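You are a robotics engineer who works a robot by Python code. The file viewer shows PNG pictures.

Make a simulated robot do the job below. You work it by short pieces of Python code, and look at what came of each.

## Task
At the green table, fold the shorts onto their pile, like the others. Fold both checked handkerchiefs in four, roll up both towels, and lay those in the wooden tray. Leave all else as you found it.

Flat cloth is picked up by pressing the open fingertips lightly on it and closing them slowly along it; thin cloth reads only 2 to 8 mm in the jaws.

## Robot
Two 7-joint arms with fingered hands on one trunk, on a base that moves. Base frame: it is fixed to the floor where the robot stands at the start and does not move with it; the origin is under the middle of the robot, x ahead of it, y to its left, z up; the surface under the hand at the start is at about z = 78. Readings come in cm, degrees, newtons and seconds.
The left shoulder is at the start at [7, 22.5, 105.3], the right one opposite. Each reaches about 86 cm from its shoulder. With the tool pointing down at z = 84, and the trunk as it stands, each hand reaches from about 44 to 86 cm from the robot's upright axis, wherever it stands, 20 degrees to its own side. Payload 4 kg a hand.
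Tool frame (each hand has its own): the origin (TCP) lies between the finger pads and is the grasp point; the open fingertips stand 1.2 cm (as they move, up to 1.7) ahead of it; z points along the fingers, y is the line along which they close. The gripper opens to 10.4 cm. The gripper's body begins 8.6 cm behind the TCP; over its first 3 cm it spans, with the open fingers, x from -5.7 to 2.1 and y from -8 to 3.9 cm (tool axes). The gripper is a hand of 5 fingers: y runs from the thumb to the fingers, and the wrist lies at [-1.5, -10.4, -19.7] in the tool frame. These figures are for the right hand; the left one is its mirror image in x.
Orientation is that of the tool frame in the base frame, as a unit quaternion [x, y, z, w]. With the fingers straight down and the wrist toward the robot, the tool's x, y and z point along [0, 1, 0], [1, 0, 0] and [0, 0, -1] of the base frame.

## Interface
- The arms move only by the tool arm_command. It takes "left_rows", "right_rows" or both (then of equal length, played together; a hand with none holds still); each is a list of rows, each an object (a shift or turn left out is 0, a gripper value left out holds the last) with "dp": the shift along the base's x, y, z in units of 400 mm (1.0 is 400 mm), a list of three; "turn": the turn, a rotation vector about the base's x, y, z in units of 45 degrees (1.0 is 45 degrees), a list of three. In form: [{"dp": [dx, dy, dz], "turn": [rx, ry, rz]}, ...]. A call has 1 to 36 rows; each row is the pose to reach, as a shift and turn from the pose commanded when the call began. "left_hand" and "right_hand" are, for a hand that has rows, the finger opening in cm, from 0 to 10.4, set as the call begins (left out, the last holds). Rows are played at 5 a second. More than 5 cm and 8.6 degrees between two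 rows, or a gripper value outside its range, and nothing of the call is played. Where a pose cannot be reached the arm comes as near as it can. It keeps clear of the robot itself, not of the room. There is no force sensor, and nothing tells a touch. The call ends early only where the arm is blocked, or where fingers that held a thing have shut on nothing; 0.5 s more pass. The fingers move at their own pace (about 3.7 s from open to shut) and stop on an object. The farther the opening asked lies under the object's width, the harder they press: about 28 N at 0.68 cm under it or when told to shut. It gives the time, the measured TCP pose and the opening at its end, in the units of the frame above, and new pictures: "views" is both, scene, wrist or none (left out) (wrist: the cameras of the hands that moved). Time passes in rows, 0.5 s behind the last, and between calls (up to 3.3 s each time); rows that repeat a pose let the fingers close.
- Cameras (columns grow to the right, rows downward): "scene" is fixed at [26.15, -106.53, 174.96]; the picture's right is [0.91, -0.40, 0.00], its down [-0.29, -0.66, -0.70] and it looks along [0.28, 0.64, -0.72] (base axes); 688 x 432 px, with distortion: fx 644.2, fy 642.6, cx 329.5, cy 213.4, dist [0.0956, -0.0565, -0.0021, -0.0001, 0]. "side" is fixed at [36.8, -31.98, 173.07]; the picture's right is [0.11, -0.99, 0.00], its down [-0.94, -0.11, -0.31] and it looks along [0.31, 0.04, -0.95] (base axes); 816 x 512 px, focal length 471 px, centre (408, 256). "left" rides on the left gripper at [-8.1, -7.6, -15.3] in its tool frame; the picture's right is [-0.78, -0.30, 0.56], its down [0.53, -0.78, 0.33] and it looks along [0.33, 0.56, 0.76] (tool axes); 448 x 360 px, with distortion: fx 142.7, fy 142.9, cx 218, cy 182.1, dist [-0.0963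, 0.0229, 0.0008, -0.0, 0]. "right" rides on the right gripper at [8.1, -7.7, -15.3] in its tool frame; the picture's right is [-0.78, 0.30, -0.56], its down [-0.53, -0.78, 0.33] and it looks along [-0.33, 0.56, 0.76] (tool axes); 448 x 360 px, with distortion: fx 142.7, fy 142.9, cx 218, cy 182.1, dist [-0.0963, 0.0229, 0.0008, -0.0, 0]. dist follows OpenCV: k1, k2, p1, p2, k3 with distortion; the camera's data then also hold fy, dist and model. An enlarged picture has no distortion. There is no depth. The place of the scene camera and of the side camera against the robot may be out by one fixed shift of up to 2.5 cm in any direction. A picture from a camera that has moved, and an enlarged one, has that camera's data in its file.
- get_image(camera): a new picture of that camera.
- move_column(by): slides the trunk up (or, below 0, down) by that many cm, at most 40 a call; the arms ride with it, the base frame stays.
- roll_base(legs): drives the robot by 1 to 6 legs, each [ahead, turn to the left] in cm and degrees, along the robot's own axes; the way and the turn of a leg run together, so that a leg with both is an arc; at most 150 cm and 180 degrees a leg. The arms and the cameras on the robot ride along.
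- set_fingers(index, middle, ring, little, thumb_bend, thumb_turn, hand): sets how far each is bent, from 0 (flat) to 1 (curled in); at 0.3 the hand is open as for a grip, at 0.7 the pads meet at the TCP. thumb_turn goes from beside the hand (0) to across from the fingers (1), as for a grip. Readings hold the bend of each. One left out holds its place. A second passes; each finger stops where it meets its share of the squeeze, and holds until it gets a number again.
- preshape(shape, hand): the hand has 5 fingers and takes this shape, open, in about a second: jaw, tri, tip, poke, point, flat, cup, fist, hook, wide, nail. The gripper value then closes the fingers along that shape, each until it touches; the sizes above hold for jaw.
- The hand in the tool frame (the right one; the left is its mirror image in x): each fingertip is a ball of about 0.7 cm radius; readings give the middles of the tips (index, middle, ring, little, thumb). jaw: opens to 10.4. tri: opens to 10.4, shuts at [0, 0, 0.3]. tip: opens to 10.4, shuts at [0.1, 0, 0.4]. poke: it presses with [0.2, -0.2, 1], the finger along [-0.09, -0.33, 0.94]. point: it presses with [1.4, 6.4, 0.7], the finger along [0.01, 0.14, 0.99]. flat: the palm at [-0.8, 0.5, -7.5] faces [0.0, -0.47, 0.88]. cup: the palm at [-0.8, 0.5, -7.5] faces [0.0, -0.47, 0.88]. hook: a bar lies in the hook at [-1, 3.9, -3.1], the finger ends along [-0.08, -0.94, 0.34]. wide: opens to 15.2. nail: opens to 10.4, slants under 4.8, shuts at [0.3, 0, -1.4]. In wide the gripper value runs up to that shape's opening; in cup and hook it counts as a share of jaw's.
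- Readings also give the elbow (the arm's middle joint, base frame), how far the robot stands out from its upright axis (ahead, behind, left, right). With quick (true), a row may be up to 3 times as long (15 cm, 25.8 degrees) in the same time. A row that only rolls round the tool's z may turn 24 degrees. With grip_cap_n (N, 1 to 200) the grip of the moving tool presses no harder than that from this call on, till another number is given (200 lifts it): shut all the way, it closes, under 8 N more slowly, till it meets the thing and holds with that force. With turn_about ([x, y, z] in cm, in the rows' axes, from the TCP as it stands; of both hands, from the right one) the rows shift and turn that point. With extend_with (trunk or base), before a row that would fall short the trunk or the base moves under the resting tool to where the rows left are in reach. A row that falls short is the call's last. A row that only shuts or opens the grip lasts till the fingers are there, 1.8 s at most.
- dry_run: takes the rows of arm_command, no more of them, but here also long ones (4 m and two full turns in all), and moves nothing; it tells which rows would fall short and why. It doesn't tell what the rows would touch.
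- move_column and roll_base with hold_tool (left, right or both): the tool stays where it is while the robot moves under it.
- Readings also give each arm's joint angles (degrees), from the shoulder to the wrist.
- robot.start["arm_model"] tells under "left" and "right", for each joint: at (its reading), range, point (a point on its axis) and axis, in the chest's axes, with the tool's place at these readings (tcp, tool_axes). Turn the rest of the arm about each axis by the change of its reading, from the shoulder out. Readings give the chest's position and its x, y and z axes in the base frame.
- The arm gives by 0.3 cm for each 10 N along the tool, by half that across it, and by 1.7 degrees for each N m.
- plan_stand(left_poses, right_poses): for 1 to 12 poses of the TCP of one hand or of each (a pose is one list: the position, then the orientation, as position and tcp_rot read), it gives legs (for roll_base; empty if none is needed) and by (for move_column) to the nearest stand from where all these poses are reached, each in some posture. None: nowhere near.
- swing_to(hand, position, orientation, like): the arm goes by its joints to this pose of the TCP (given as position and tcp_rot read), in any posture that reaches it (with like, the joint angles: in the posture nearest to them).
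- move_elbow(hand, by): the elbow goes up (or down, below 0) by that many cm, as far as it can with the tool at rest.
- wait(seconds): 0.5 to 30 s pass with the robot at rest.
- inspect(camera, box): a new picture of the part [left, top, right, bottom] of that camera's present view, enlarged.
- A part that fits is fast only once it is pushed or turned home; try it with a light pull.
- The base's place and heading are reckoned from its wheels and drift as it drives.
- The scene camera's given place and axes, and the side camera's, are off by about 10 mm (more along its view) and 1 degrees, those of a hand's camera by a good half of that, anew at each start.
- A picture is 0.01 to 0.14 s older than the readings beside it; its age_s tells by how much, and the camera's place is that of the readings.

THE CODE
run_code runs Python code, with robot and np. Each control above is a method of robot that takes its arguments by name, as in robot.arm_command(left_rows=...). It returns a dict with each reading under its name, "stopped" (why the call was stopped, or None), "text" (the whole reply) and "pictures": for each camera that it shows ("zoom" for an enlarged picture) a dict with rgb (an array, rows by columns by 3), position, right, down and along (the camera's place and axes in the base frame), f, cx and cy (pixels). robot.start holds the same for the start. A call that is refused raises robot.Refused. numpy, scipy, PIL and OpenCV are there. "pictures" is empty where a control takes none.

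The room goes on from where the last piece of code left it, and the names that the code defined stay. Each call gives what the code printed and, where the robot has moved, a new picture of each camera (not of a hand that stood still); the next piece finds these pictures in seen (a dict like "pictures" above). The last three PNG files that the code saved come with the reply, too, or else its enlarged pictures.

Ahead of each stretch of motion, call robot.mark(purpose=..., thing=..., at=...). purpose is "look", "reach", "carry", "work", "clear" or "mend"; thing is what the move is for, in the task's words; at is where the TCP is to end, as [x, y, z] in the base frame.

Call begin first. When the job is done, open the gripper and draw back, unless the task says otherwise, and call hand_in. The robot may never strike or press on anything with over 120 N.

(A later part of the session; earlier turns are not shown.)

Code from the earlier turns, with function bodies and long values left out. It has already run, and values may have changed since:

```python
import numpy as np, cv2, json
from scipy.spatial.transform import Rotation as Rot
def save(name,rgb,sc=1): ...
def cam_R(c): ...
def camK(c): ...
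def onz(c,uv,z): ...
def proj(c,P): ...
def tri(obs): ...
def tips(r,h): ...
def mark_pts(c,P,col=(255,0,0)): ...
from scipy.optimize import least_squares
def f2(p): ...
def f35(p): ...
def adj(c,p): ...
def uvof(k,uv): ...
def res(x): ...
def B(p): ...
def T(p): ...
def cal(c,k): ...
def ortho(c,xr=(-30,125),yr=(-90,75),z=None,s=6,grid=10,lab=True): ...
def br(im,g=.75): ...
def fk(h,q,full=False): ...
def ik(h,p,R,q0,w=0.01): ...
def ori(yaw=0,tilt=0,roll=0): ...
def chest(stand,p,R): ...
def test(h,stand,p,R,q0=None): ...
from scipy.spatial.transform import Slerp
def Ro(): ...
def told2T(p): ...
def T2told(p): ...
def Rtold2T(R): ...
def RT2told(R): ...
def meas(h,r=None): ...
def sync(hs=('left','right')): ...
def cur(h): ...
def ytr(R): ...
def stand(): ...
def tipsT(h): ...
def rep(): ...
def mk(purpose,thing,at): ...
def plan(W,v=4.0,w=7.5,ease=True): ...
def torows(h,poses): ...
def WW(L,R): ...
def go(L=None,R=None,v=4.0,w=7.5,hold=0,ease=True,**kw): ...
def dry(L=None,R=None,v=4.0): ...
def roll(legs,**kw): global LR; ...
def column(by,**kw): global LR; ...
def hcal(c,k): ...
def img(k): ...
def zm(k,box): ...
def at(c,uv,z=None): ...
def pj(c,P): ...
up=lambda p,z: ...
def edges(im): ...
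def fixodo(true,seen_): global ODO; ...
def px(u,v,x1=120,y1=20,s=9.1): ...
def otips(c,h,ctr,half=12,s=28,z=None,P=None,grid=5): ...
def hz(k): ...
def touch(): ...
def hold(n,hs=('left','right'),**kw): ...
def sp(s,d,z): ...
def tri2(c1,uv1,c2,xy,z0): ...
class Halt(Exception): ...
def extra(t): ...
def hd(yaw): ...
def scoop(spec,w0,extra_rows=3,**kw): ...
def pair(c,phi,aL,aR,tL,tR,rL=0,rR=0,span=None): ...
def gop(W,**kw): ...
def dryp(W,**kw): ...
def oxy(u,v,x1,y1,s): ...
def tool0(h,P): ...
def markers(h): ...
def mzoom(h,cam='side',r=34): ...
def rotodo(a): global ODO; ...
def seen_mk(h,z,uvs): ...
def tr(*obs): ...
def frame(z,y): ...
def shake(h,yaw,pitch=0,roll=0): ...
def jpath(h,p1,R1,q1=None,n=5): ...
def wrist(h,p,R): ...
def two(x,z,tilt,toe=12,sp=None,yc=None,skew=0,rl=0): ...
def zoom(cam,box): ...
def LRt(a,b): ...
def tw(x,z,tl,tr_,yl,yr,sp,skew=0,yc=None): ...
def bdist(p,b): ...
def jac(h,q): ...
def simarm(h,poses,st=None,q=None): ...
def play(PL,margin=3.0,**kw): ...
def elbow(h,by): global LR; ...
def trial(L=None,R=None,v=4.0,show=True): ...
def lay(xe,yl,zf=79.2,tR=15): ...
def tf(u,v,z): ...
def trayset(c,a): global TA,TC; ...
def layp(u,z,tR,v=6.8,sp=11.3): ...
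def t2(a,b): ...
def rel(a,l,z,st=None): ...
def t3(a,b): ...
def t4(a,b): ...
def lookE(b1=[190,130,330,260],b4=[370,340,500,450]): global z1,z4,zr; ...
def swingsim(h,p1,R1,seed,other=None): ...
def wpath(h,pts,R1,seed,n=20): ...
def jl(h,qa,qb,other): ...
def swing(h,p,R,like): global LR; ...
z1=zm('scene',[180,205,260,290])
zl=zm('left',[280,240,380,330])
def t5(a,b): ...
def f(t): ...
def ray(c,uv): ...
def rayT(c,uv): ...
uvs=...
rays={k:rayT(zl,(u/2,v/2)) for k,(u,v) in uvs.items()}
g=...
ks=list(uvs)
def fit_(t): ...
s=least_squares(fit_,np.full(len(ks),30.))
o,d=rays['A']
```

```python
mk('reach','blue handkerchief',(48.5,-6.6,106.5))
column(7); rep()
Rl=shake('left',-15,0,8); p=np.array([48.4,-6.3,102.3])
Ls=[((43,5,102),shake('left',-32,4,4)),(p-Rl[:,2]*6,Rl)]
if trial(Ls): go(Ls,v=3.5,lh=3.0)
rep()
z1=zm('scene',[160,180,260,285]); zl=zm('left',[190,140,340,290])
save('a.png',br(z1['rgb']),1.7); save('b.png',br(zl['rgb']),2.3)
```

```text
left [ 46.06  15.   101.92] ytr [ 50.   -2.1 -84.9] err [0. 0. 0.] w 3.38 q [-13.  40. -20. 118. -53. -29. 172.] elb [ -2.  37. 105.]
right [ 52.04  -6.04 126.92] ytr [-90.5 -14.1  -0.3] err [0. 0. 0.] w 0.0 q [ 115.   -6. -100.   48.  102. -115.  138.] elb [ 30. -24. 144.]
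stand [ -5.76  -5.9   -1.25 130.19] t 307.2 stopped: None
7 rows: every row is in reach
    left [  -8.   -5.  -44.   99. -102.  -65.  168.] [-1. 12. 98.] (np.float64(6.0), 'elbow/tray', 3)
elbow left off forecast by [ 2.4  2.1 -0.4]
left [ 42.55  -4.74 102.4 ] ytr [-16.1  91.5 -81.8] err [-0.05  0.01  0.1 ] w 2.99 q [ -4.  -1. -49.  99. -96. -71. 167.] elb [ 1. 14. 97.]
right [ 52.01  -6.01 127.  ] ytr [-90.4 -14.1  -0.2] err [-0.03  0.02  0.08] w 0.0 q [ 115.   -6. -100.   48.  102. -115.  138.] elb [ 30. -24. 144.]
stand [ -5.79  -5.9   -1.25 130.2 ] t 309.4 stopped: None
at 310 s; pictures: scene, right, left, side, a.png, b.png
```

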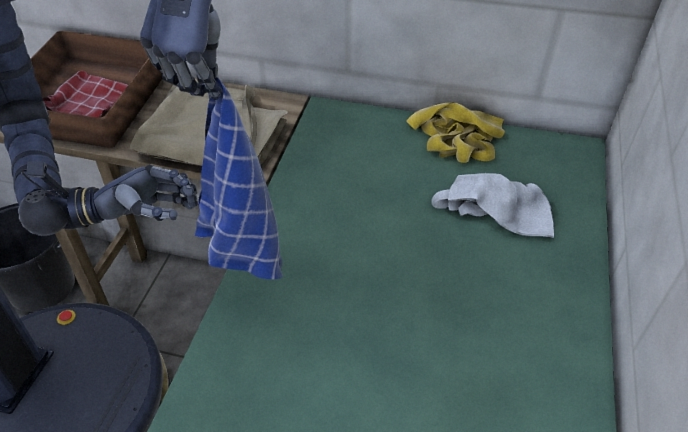

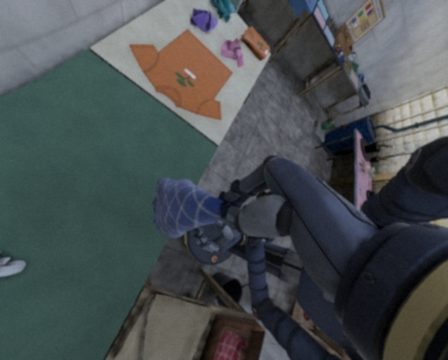

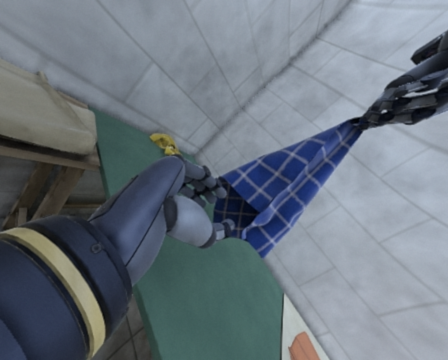

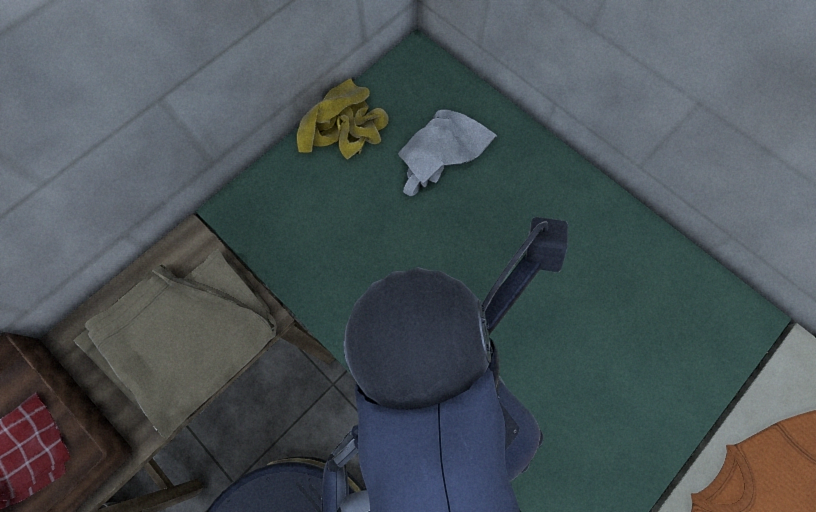

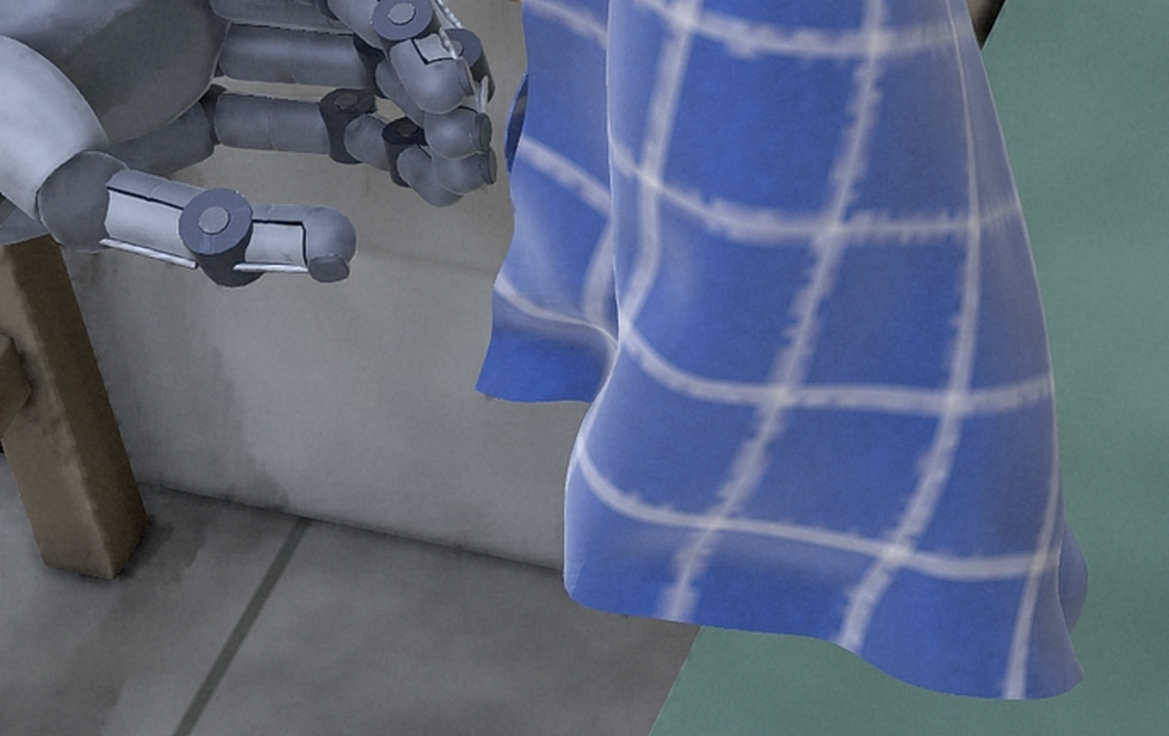

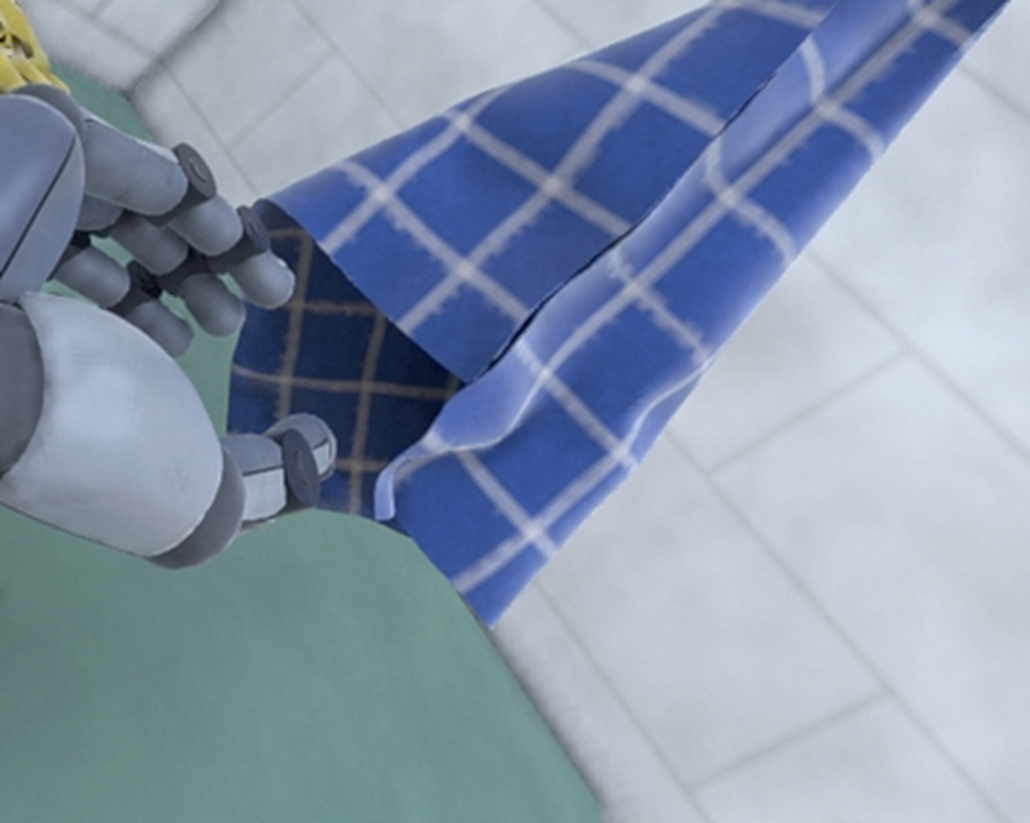

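```python
def tri_rays(rs):
    A_=np.zeros((3,3));b_=np.zeros(3)
    for o,v in rs: M=np.eye(3)-np.outer(v,v);A_+=M;b_+=M@o
    P=np.linalg.solve(A_,b_); return P.round(2),[round(np.linalg.norm((np.eye(3)-np.outer(v,v))@(P-o)),2) for o,v in rs]
for k,uv in {'A':(467,384),'x77':(464,270),'x76':(553,186),'x67':(381,192),'e7':(527,315),'b7':(403,326),'b6':(323,246),'e6':(625,231)}.items():
    print(k,*tri_rays([(rays[k][0]+[0,0,7],rays[k][1]),rayT(zl,(uv[0]/2.3,uv[1]/2.3))]))
def t5(a,b): return tr((z1,(a[0]/1.7,a[1]/1.7)),(zl,(b[0]/2.3,b[1]/2.3)))
print('D');t5((476,390),(380,518)); print('D l7');t5((497,285),(432,440)); print('D l6'); t5((520,148),(520,345))
print(tipsT('left'))
```

```text
A [ 48.13  -7.66 105.21] [np.float64(0.03), np.float64(0.03)]
x77 [ 48.97  -4.8  107.2 ] [np.float64(0.03), np.float64(0.03)]
x76 [ 49.93  -4.25 110.87] [np.float64(0.05), np.float64(0.05)]
x67 [ 48.75  -1.12 106.72] [np.float64(0.01), np.float64(0.01)]
e7 [ 48.07  -7.08 107.76] [np.float64(0.05), np.float64(0.05)]
b7 [ 48.16  -5.15 104.63] [np.float64(0.05), np.float64(0.05)]
b6 [ 47.9   -1.55 104.2 ] [np.float64(0.01), np.float64(0.01)]
e6 [ 49.14  -6.72 111.44] [np.float64(0.01), np.float64(0.01)]
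D
[ 46.76  -9.31 101.05] [0.02 0.02]
D l7
[ 47.25  -8.37 103.54] [0.02 0.02]
D l6
[ 48.03  -7.61 107.15] [0.05 0.05]
[[ 43.5   -2.85 103.31]
 [ 43.56  -2.63 101.65]
 [ 43.25  -2.24 100.03]
 [ 42.26  -1.49  98.51]
 [ 42.33  -7.05 102.07]]
at 310 s; pictures: none, as the robot has not moved
```

```python
pA=np.array([48.5,-6.0,106.6])
for yaw in(-10,5):
  for t in(115,125,135):
   for rl in (0,25):
    Rl=ori(yaw,t); Rl=Rot.from_rotvec(Rl[:,1]*np.radians(rl)).as_matrix()@Rl
    print(yaw,t,rl,Rl[:,2].round(2),end=' ')
    trial([(pA-Rl[:,2]*6,Rl),(pA,Rl)])
```

```text
-10 115 0 [ 0.89 -0.16  0.42] 14 rows: every row is in reach
    left [  21.    6.  -54.   63. -143.  -84.  146.] [ 15.  18. 100.] (np.float64(8.4), 'elbow/tray', 11)
-10 115 25 [0.88 0.27 0.38] 14 rows: every row is in reach
    left [  21.   -9.  -47.   51. -139.  -97.  131.] [ 14.  10. 101.] (np.float64(9.5), 'wrist/green', 13)
-10 125 0 [ 0.81 -0.14  0.57] 15 rows: every row is in reach
    left [  27.    0.  -53.   47. -147.  -99.  152.] [ 18.  15. 101.] (np.float64(5.3), 'wrist/green', 14)
-10 125 25 [0.8  0.29 0.52] 15 rows: left hand would fall short: row 9, 10, 11, 12, 13, 14, 15 (row 9: the arm would meet the robot's body; short by 0.2 cm and 9.0 degrees; the last pose is in reach with the trunk moved by -5.0 cm; with extend_with the robot looks fo
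    left [  29.  -15.  -45.   31. -141. -113.  142.] [ 18.   6. 103.] (np.float64(6.1), 'wrist/green', 14)
-10 135 0 [ 0.7  -0.12  0.71] 15 rows: left hand would fall short: row 12, 13, 14, 15 (row 12: the arm would meet the robot's body; short by 0.3 cm and 7.0 degrees; the last pose is in reach with the trunk moved by -10.0 cm; with extend_with the robot looks for a place
    left [  36.  -10.  -49.   19. -151. -115.  160.] [ 21.   9. 105.] (np.float64(1.5), 'wrist/green', 13)
-10 135 25 [0.7  0.3  0.64] 15 rows: left hand would fall short: row 7, 8, 9, 10, 11, 12, 13, 14, 15 (row 7: the arm would meet the robot's body; short by 0.2 cm and 6.0 degrees; the last pose is in reach with the trunk moved by -10.0 cm; with extend_with the robot l
    left [ 170.  -23.   82.    2.  -18. -115.  172.] [  7.   5. 161.] (np.float64(4.2), 'wrist/green', 11)
5 115 0 [0.9  0.08 0.42] 15 rows: every row is in reach
    left [  20.    0.  -51.   60. -143.  -88.  133.] [ 14.  15. 100.] (np.float64(9.3), 'wrist/green', 14)
5 115 25 [0.78 0.49 0.38] 15 rows: left hand would fall short: row 7, 8, 9, 10, 11, 12, 13, 14, 15 (row 7: the arm would meet the robot's body; short by 0.2 cm and 4.0 degrees; the last pose is in reach with the trunk moved by -5.0 cm; with extend_with the robot lo
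    left [  26.  -17.  -44.   37. -139. -108.  123.] [ 17.   5. 103.] (np.float64(8.5), 'wrist/green', 14)
5 125 0 [0.82 0.07 0.57] 16 rows: every row is in reach
    left [  26.   -4.  -51.   44. -147. -102.  138.] [ 17.  12. 101.] (np.float64(5.6), 'wrist/green', 15)
5 125 25 [0.7  0.49 0.52] 16 rows: left hand would fall short: row 7, 8, 9, 10, 11, 12, 13, 14, 15, 16 (row 7: the arm would meet the robot's body; short by 0.4 cm and 8.0 degrees; the last pose is in reach with the trunk moved by -10.0 cm; with extend_with the rob
    left [  36.  -23.  -38.   14. -140. -115.  135.] [ 20.   2. 107.] (np.float64(4.7), 'wrist/green', 12)
5 135 0 [0.7  0.06 0.71] 16 rows: left hand would fall short: row 10, 11, 12, 13, 14, 15, 16 (row 10: the arm would meet the robot's body; short by 0.1 cm and 5.0 degrees; the last pose is in reach with the trunk moved by -10.0 cm; with extend_with the robot looks
    left [  37.  -14.  -46.   13. -152. -115.  147.] [ 22.   6. 106.] (np.float64(2.0), 'wrist/green', 14)
5 135 25 [0.6  0.48 0.64] 16 rows: left hand would fall short: row 6, 7, 8, 9, 10, 11, 12, 13, 14, 15, 16 (row 6: the arm would meet the robot's body; short by 0.3 cm and 6.0 degrees; the last pose is in reach with the trunk moved by -15.0 cm; with extend_with the 
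    left [-66. -23. 147.   2. 164. 115. 172.] [-27.   5. 119.] (np.float64(-5.0), 'fore/tray', 12)
at 310 s; pictures: scene, side
```

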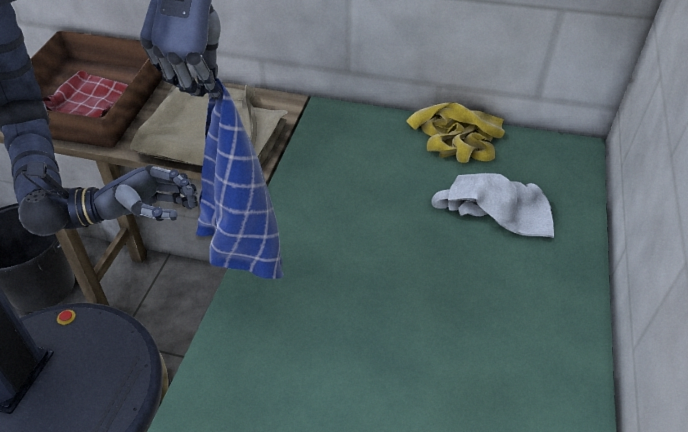

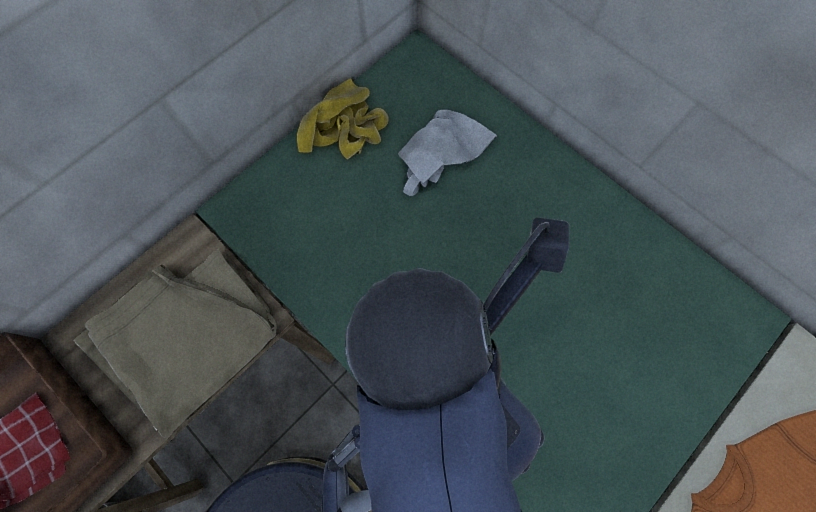

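```python
Rl=ori(-5,122); pA=np.array([48.6,-5.9,106.7])
Ls=[(pA-Rl[:,2]*5.5,Slerp([0,1],Rot.from_matrix([cur('left')[1],Rl]))(.75).as_matrix()),(pA-Rl[:,2]*2.8,Rl)]
if trial(Ls): go(Ls,v=1.5,lh=3.5)
rep()
z1=zm('scene',[160,160,260,265]); zl=zm('left',[160,130,310,280])
save('a.png',br(z1['rgb']),1.7); save('b.png',br(zl['rgb']),2.3); print(tipsT('left'))
```

```text
14 rows: every row is in reach
    left [  21.    2.  -53.   54. -147.  -97.  144.] [ 15.  16. 100.] (np.float64(7.1), 'wrist/green', 13)
left [ 46.16  -5.63 105.3 ] ytr [ -4.9 122.1   0.3] err [-0.08  0.07  0.08] w 3.46 q [  26.    5.  -64.   54. -137. -100.  139.] elb [ 17.  17. 101.]
right [ 52.  -6. 127.] ytr [-90.4 -14.1  -0.2] err [-0.05  0.04  0.08] w 0.0 q [ 115.   -6. -100.   48.  102. -115.  138.] elb [ 30. -24. 144.]
stand [ -5.8   -5.88  -1.25 130.22] t 313.2 stopped: None
[[ 45.26  -6.22 107.47]
 [ 45.32  -4.52 107.53]
 [ 45.12  -2.86 107.39]
 [ 44.05  -1.18 106.99]
 [ 47.83  -5.69 103.24]]
at 313 s; pictures: scene, left, side, a.png, b.png
```

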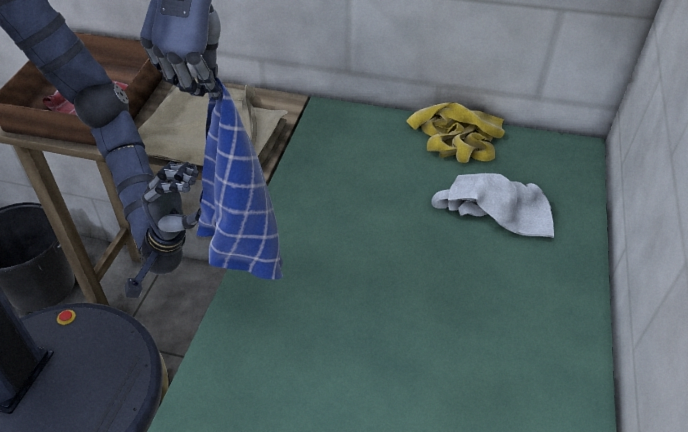

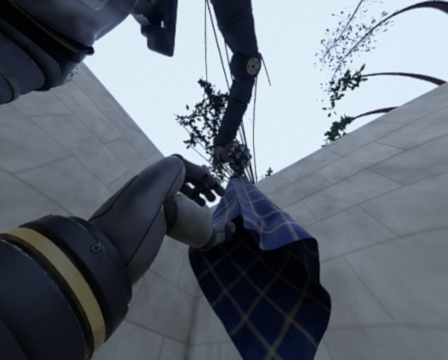

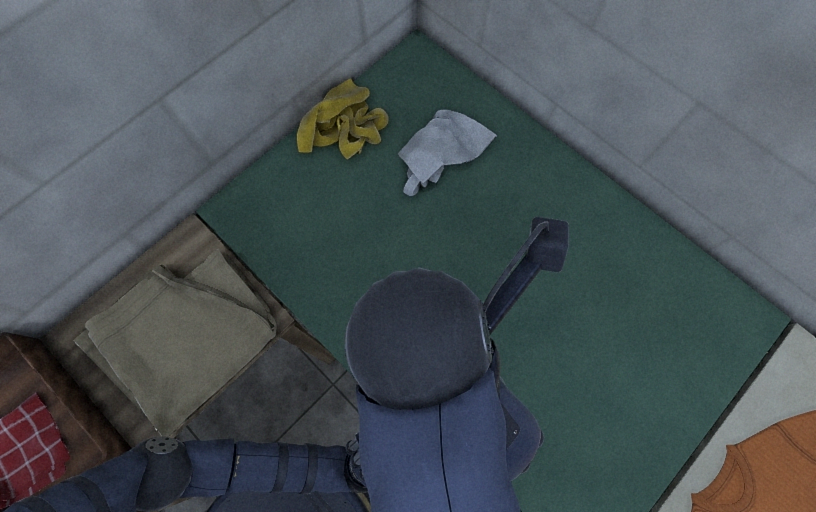

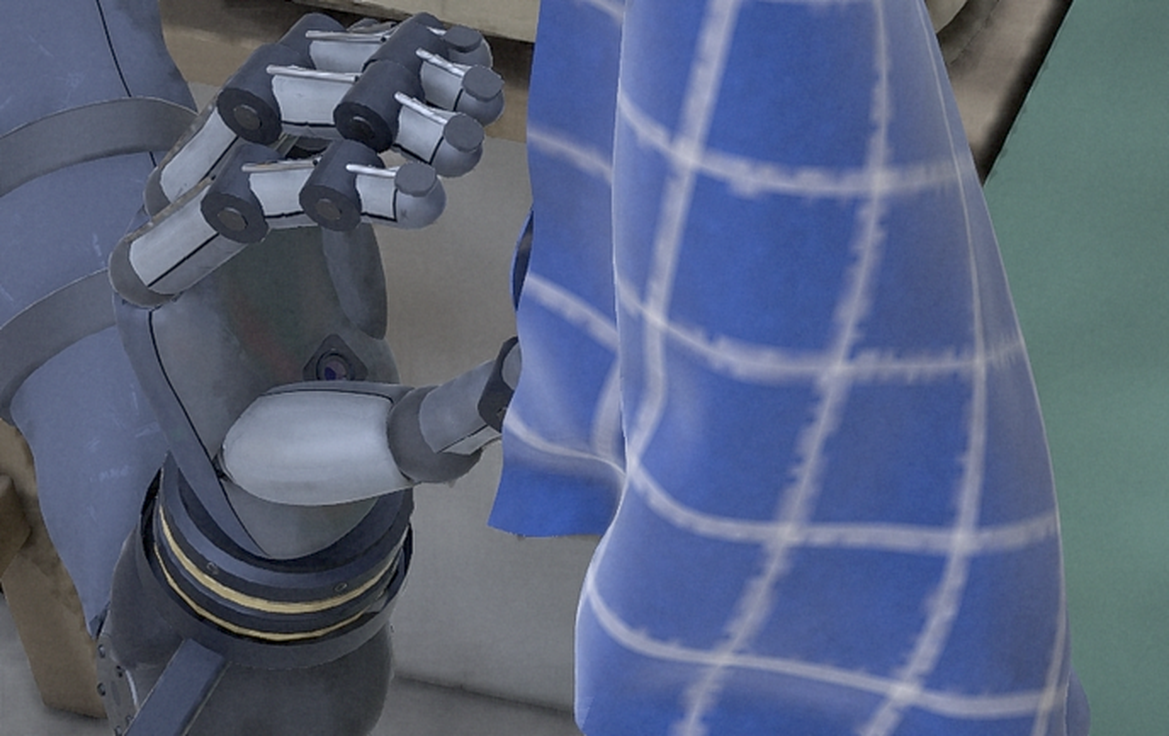

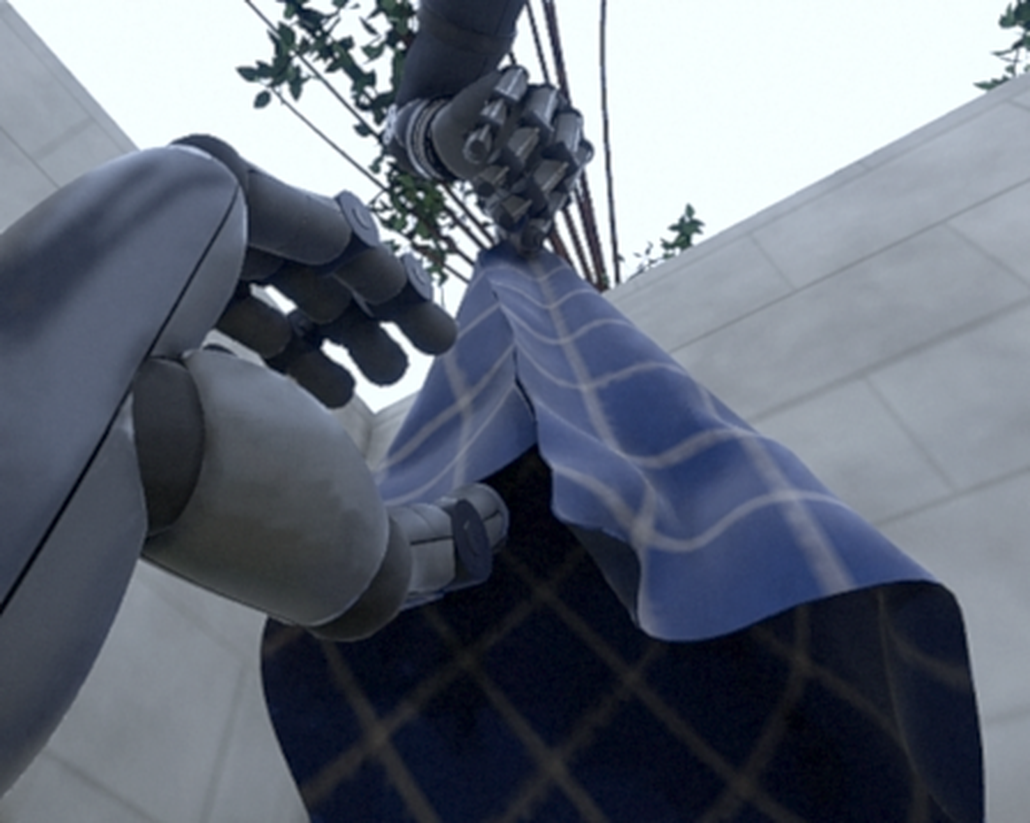

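```python
pA=np.array([48.6,-5.65,106.9])
go([((47.7,-5.6,105.7),Rl),(pA,Rl)],v=.9)
zl=zm('left',[160,130,310,280]); save('b.png',br(zl['rgb']),2.3)
hold(6,hs=('left',),lh=0)
zl=zm('left',[160,130,310,280]); save('c.png',br(zl['rgb']),2.3)
z1=zm('scene',[160,160,260,265]); save('a.png',br(z1['rgb']),1.7)
```

```text
at 318 s; pictures: scene, left, side, b.png, c.png, a.png
```

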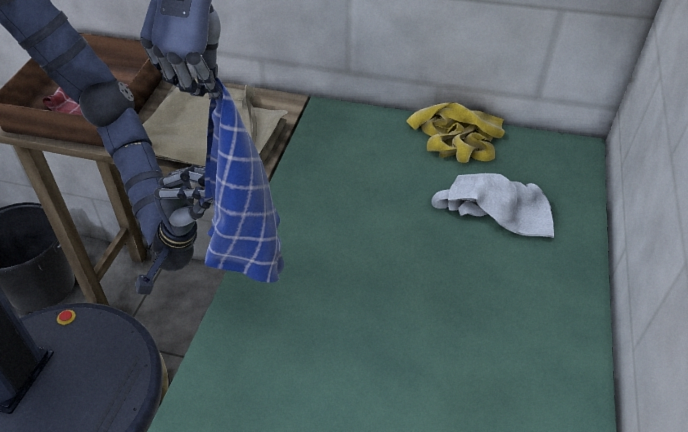

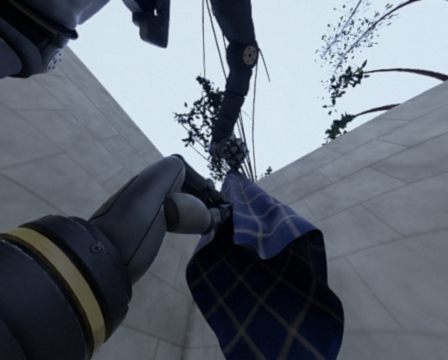

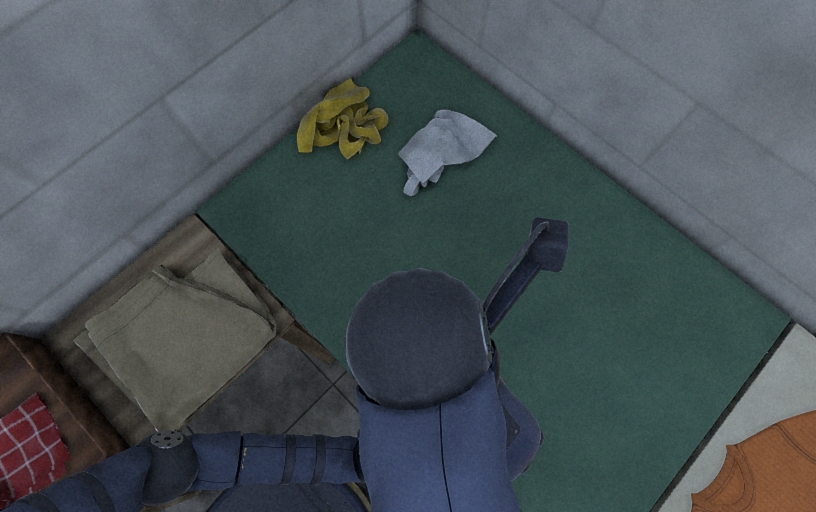

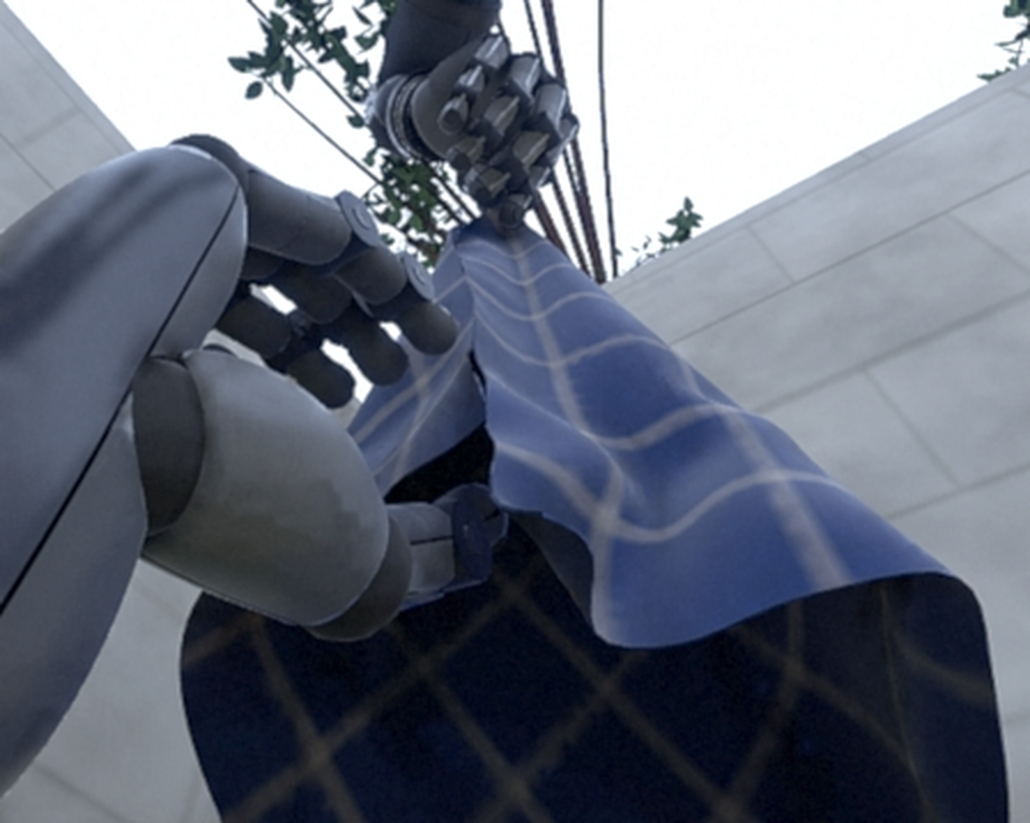

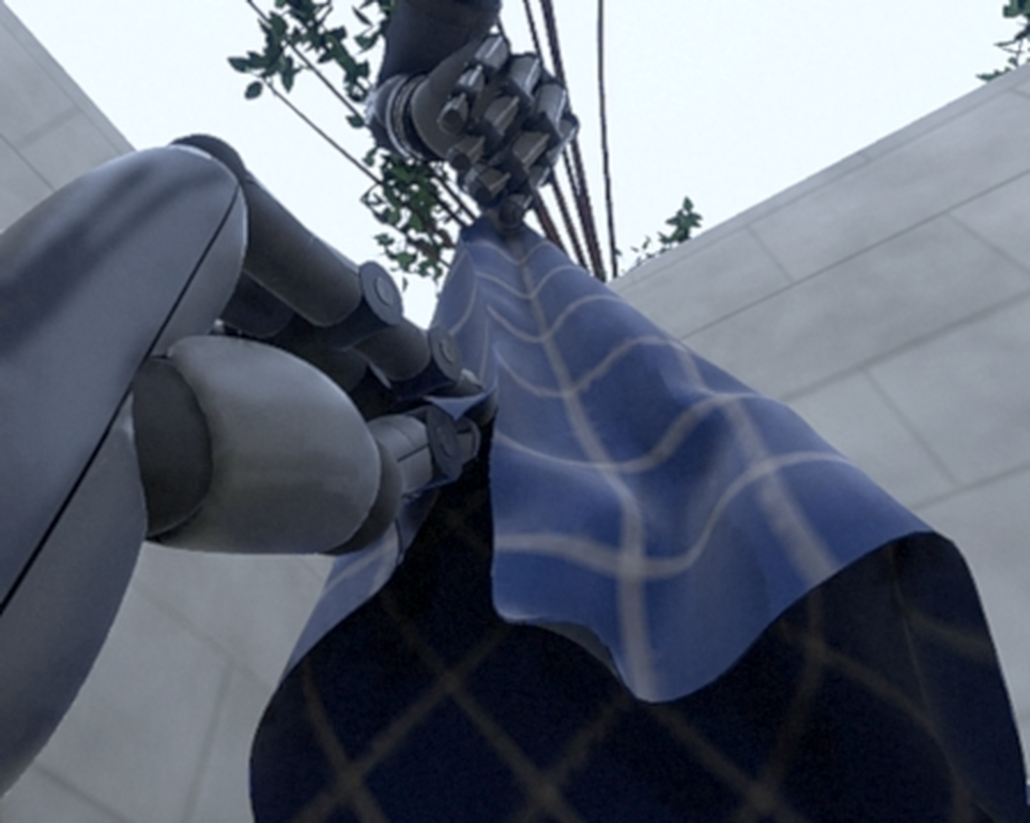

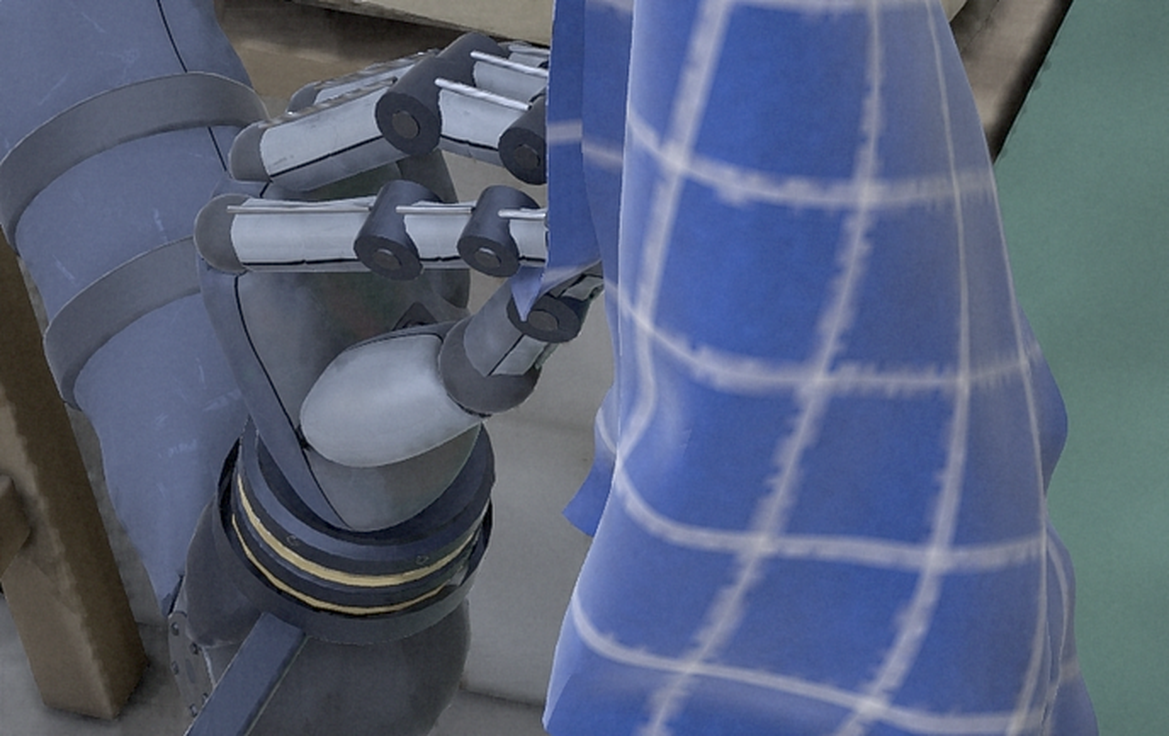

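```python
Ls=[((47.5,0,108),ori(-20,100)),((48,4.5,110),ori(-40,75)),((48,5.7,112),ori(-55,52))]
Rs=[((52,-9,124),ori(-55,-3)),((50,-14,118),ori(-20,22)),((48,-18.5,112),ori(0,45))]
mk('work','blue handkerchief',Ls[-1][0])
if trial(Ls,Rs): go(Ls,Rs,w=7)
rep()
z1=zm('scene',[110,100,330,330]); save('a.png',br(z1['rgb']),1.7)
save('b.png',np.hstack([br(img('left')['rgb']),br(img('right')['rgb'])]),1.7)
```

```text
16 rows: left hand would fall short: row 15, 16 (row 15: joint 7 at its end (1 is at the shoulder); short by 0.4 cm and 5.0 degrees; another posture of the arm reaches the last pose; with extend_with the robot looks for a place from which 
    left [  82.   67. -107.  113. -115.  -20.  172.] [ 17.  46. 128.] (np.float64(7.6), 'wrist/green', 0)
    right [ 114.   23. -143.  132.    2.  -93.  137.] [ 29. -41. 141.] (np.float64(38.4), 'cam/green', 15)
left [ 48.59  -5.59 106.94] ytr [ -5.  122.1   0.1] err [-0.01  0.06  0.04] w 0.0 q [  29.    5.  -64.   53. -135.  -98.  140.] elb [ 18.  17. 102.]
right [ 52.    -6.01 127.  ] ytr [-90.4 -14.1  -0.3] err [-0.04  0.03  0.08] w 0.0 q [ 115.   -6. -100.   48.  102. -115.  138.] elb [ 30. -24. 144.]
stand [ -5.79  -5.9   -1.25 130.22] t 317.6 stopped: None
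at 319 s; pictures: scene, side, a.png, b.png
```

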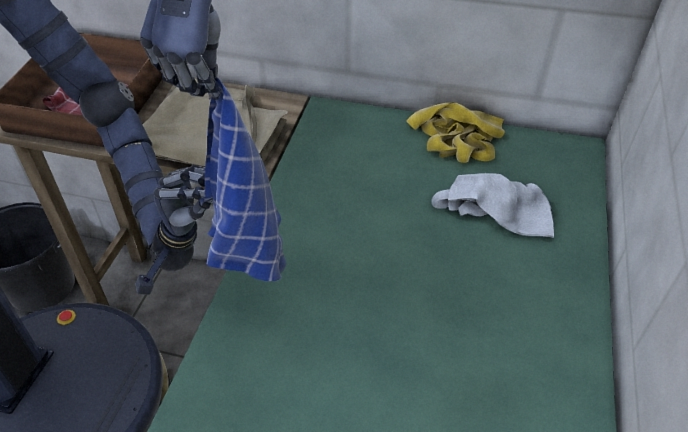

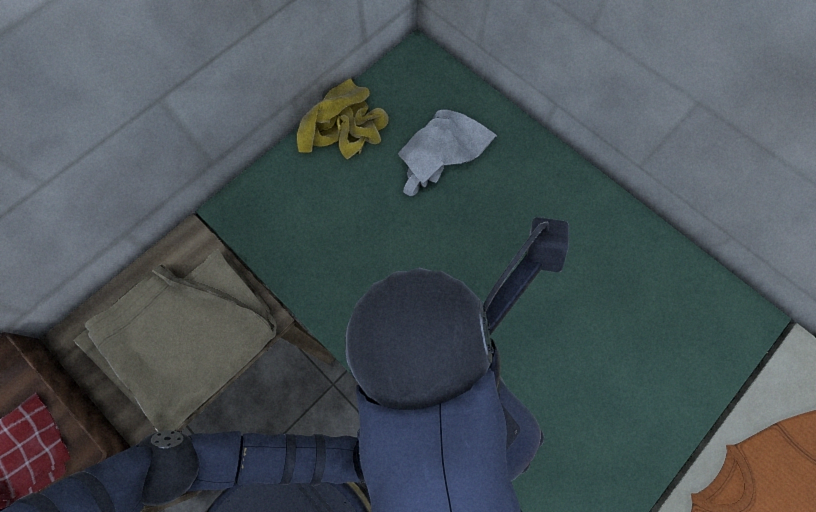

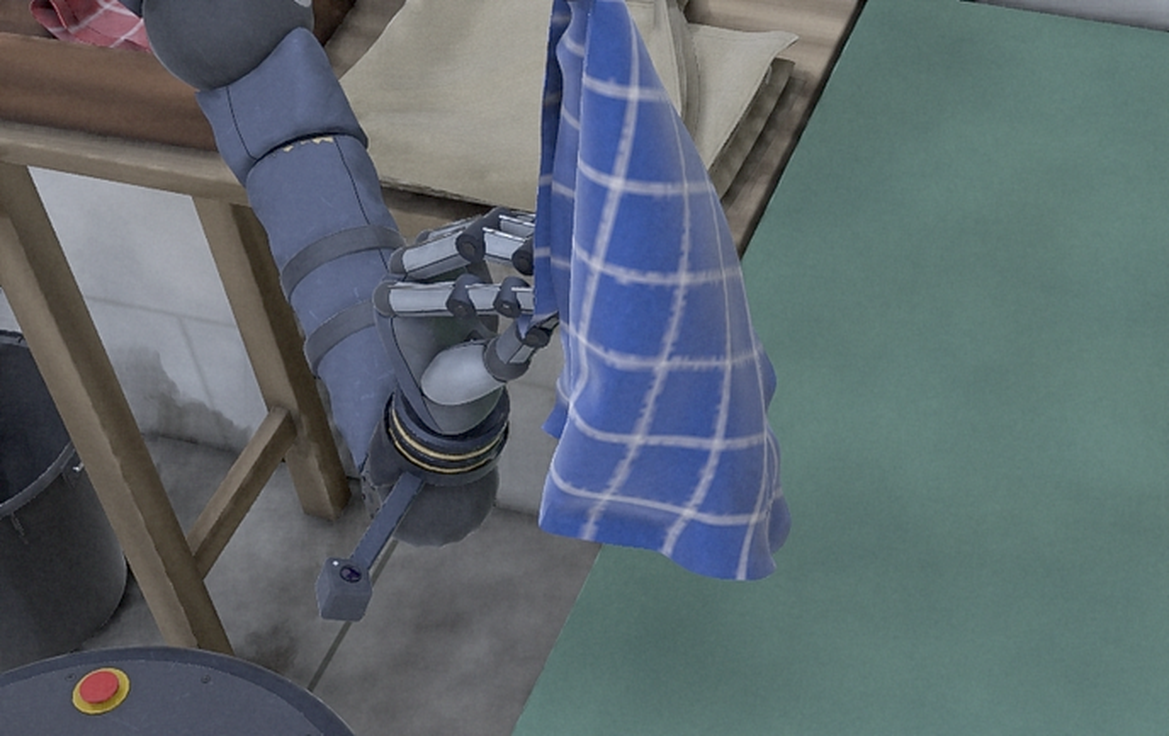

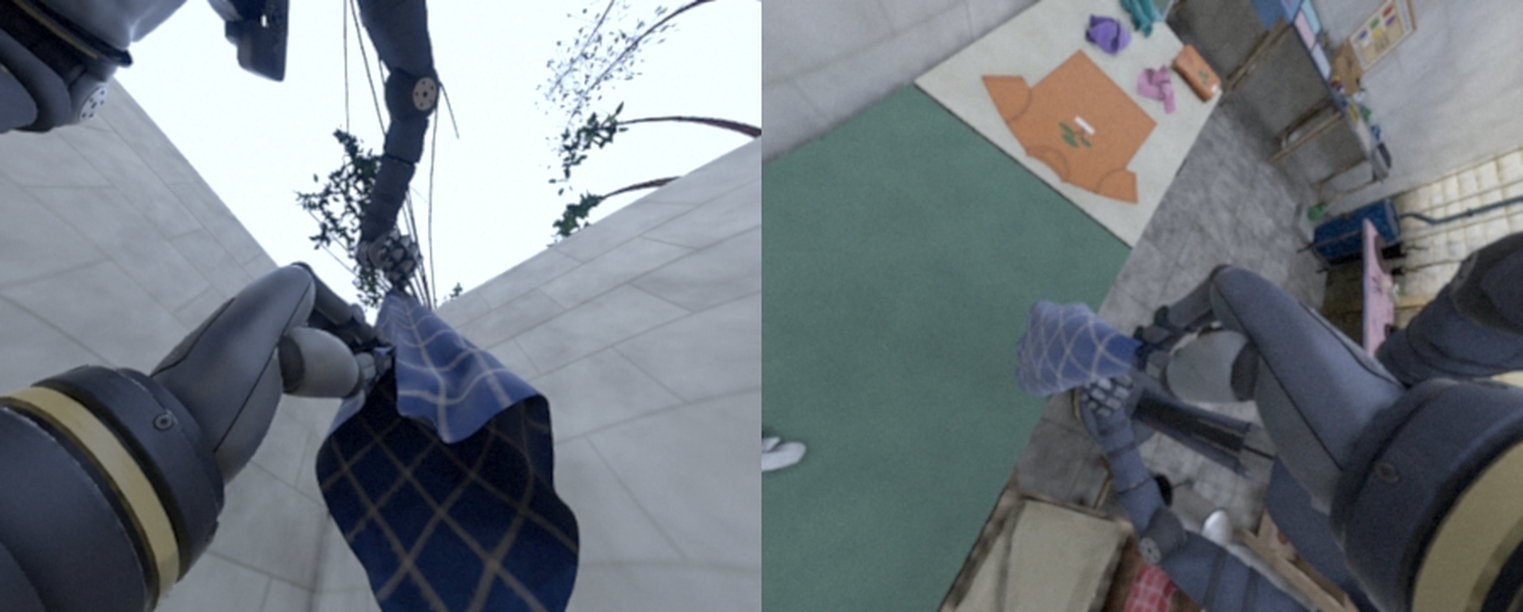

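```python
Rs=[((52,-9,123),ori(-55,-3)),((50,-14,116),ori(-20,22)),((48,-18.5,110),ori(0,45))]
for y1,t1,y2,t2,y3,t3 in((0,90,-10,55,-45,45),(5,90,0,55,-40,42),(-5,90,-20,55,-50,45),(10,85,5,50,-35,40)):
    Ls=[((47.5,0,108),ori(y1,t1)),((48,4.5,109),ori(y2,t2)),((48,5.7,110),ori(y3,t3))]
    trial(Ls,Rs)
```

```text
17 rows: every row is in reach
    left [ 43.  65. -61. 120.   7.  -9.  60.] [ 14.  45. 119.] (np.float64(7.0), 'elbow/tray', 5)
    right [ 111.   21. -145.  130.    0.  -94.  140.] [ 30. -40. 140.] (np.float64(36.5), 'cam/green', 16)
18 rows: every row is in reach
    left [ 35.  61. -51. 123.  19. -20.  46.] [ 13.  44. 117.] (np.float64(6.0), 'elbow/tray', 8)
    right [ 111.   21. -145.  130.    0.  -94.  140.] [ 30. -40. 140.] (np.float64(36.5), 'cam/green', 17)
16 rows: every row is in reach
    left [ 52.  66. -71. 117.  -4.  -1.  74.] [ 15.  46. 121.] (np.float64(7.9), 'elbow/tray', 4)
    right [ 111.   21. -145.  130.    0.  -94.  140.] [ 30. -40. 140.] (np.float64(36.5), 'cam/green', 15)
18 rows: every row is in reach
    left [ 24.  53. -36. 126.  25. -32.  34.] [ 12.  42. 112.] (np.float64(5.9), 'elbow/tray', 9)
    right [ 111.   21. -145.  130.    0.  -94.  140.] [ 30. -40. 140.] (np.float64(36.5), 'cam/green', 17)
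at 319 s; pictures: scene, side
```

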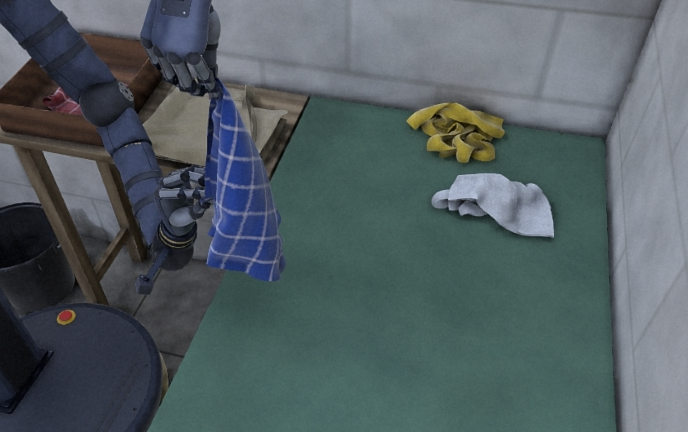

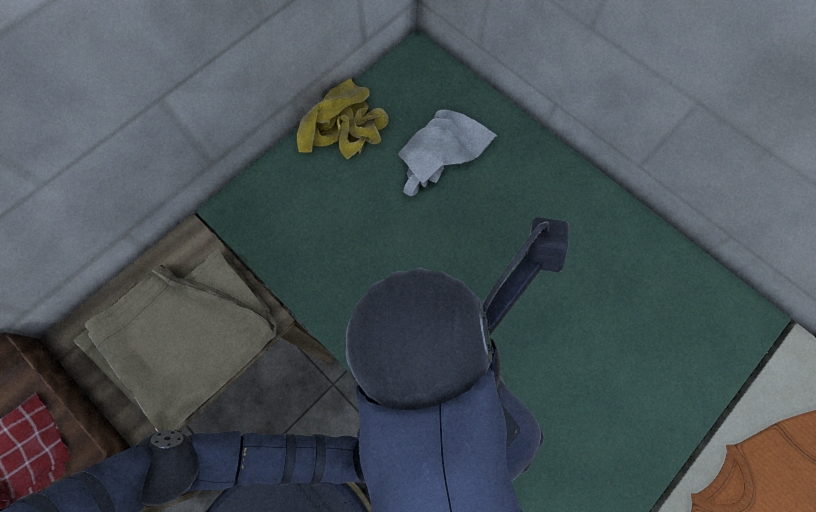

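```python
Ls=[((47.5,0,108),ori(6,88)),((47,4.5,109),ori(0,53)),((45,5.7,110),ori(-38,40))]
Rs=[((52,-9,123),ori(-55,-3)),((49,-14,116),ori(-20,22)),((45,-18.5,110),ori(0,45))]
if trial(Ls,Rs): go(Ls,Rs,w=7)
rep()
z1=zm('scene',[100,120,320,350]); save('a.png',br(z1['rgb']),1.7)
save('b.png',np.hstack([br(img('left')['rgb']),br(img('right')['rgb'])]),1.7)
```

```text
18 rows: every row is in reach
    left [ 26.  61. -43. 130.  19. -27.  44.] [ 11.  44. 115.] (np.float64(5.9), 'elbow/tray', 8)
    right [ 112.   19. -147.  135.    1. -100.  142.] [ 30. -39. 140.] (np.float64(37.6), 'cam/green', 17)
elbow right off forecast by [-1.1 -5.1 -4.6]
left [ 44.98   5.73 110.05] ytr [-38.3  40.2   0.1] err [-0.02  0.03  0.05] w 0.0 q [ 27.  62. -44. 130.  18. -26.  46.] elb [ 11.  45. 116.]
right [ 44.91 -18.44 110.1 ] ytr [ 0.2 44.9  0. ] err [-0.09  0.06  0.1 ] w 0.0 q [ 103.   29. -137.  136.   -6.  -99.  129.] elb [ 29. -44. 136.]
stand [ -5.79  -5.91  -1.25 130.16] t 322.8 stopped: None
at 324 s; pictures: scene, right, left, side, a.png, b.png
```

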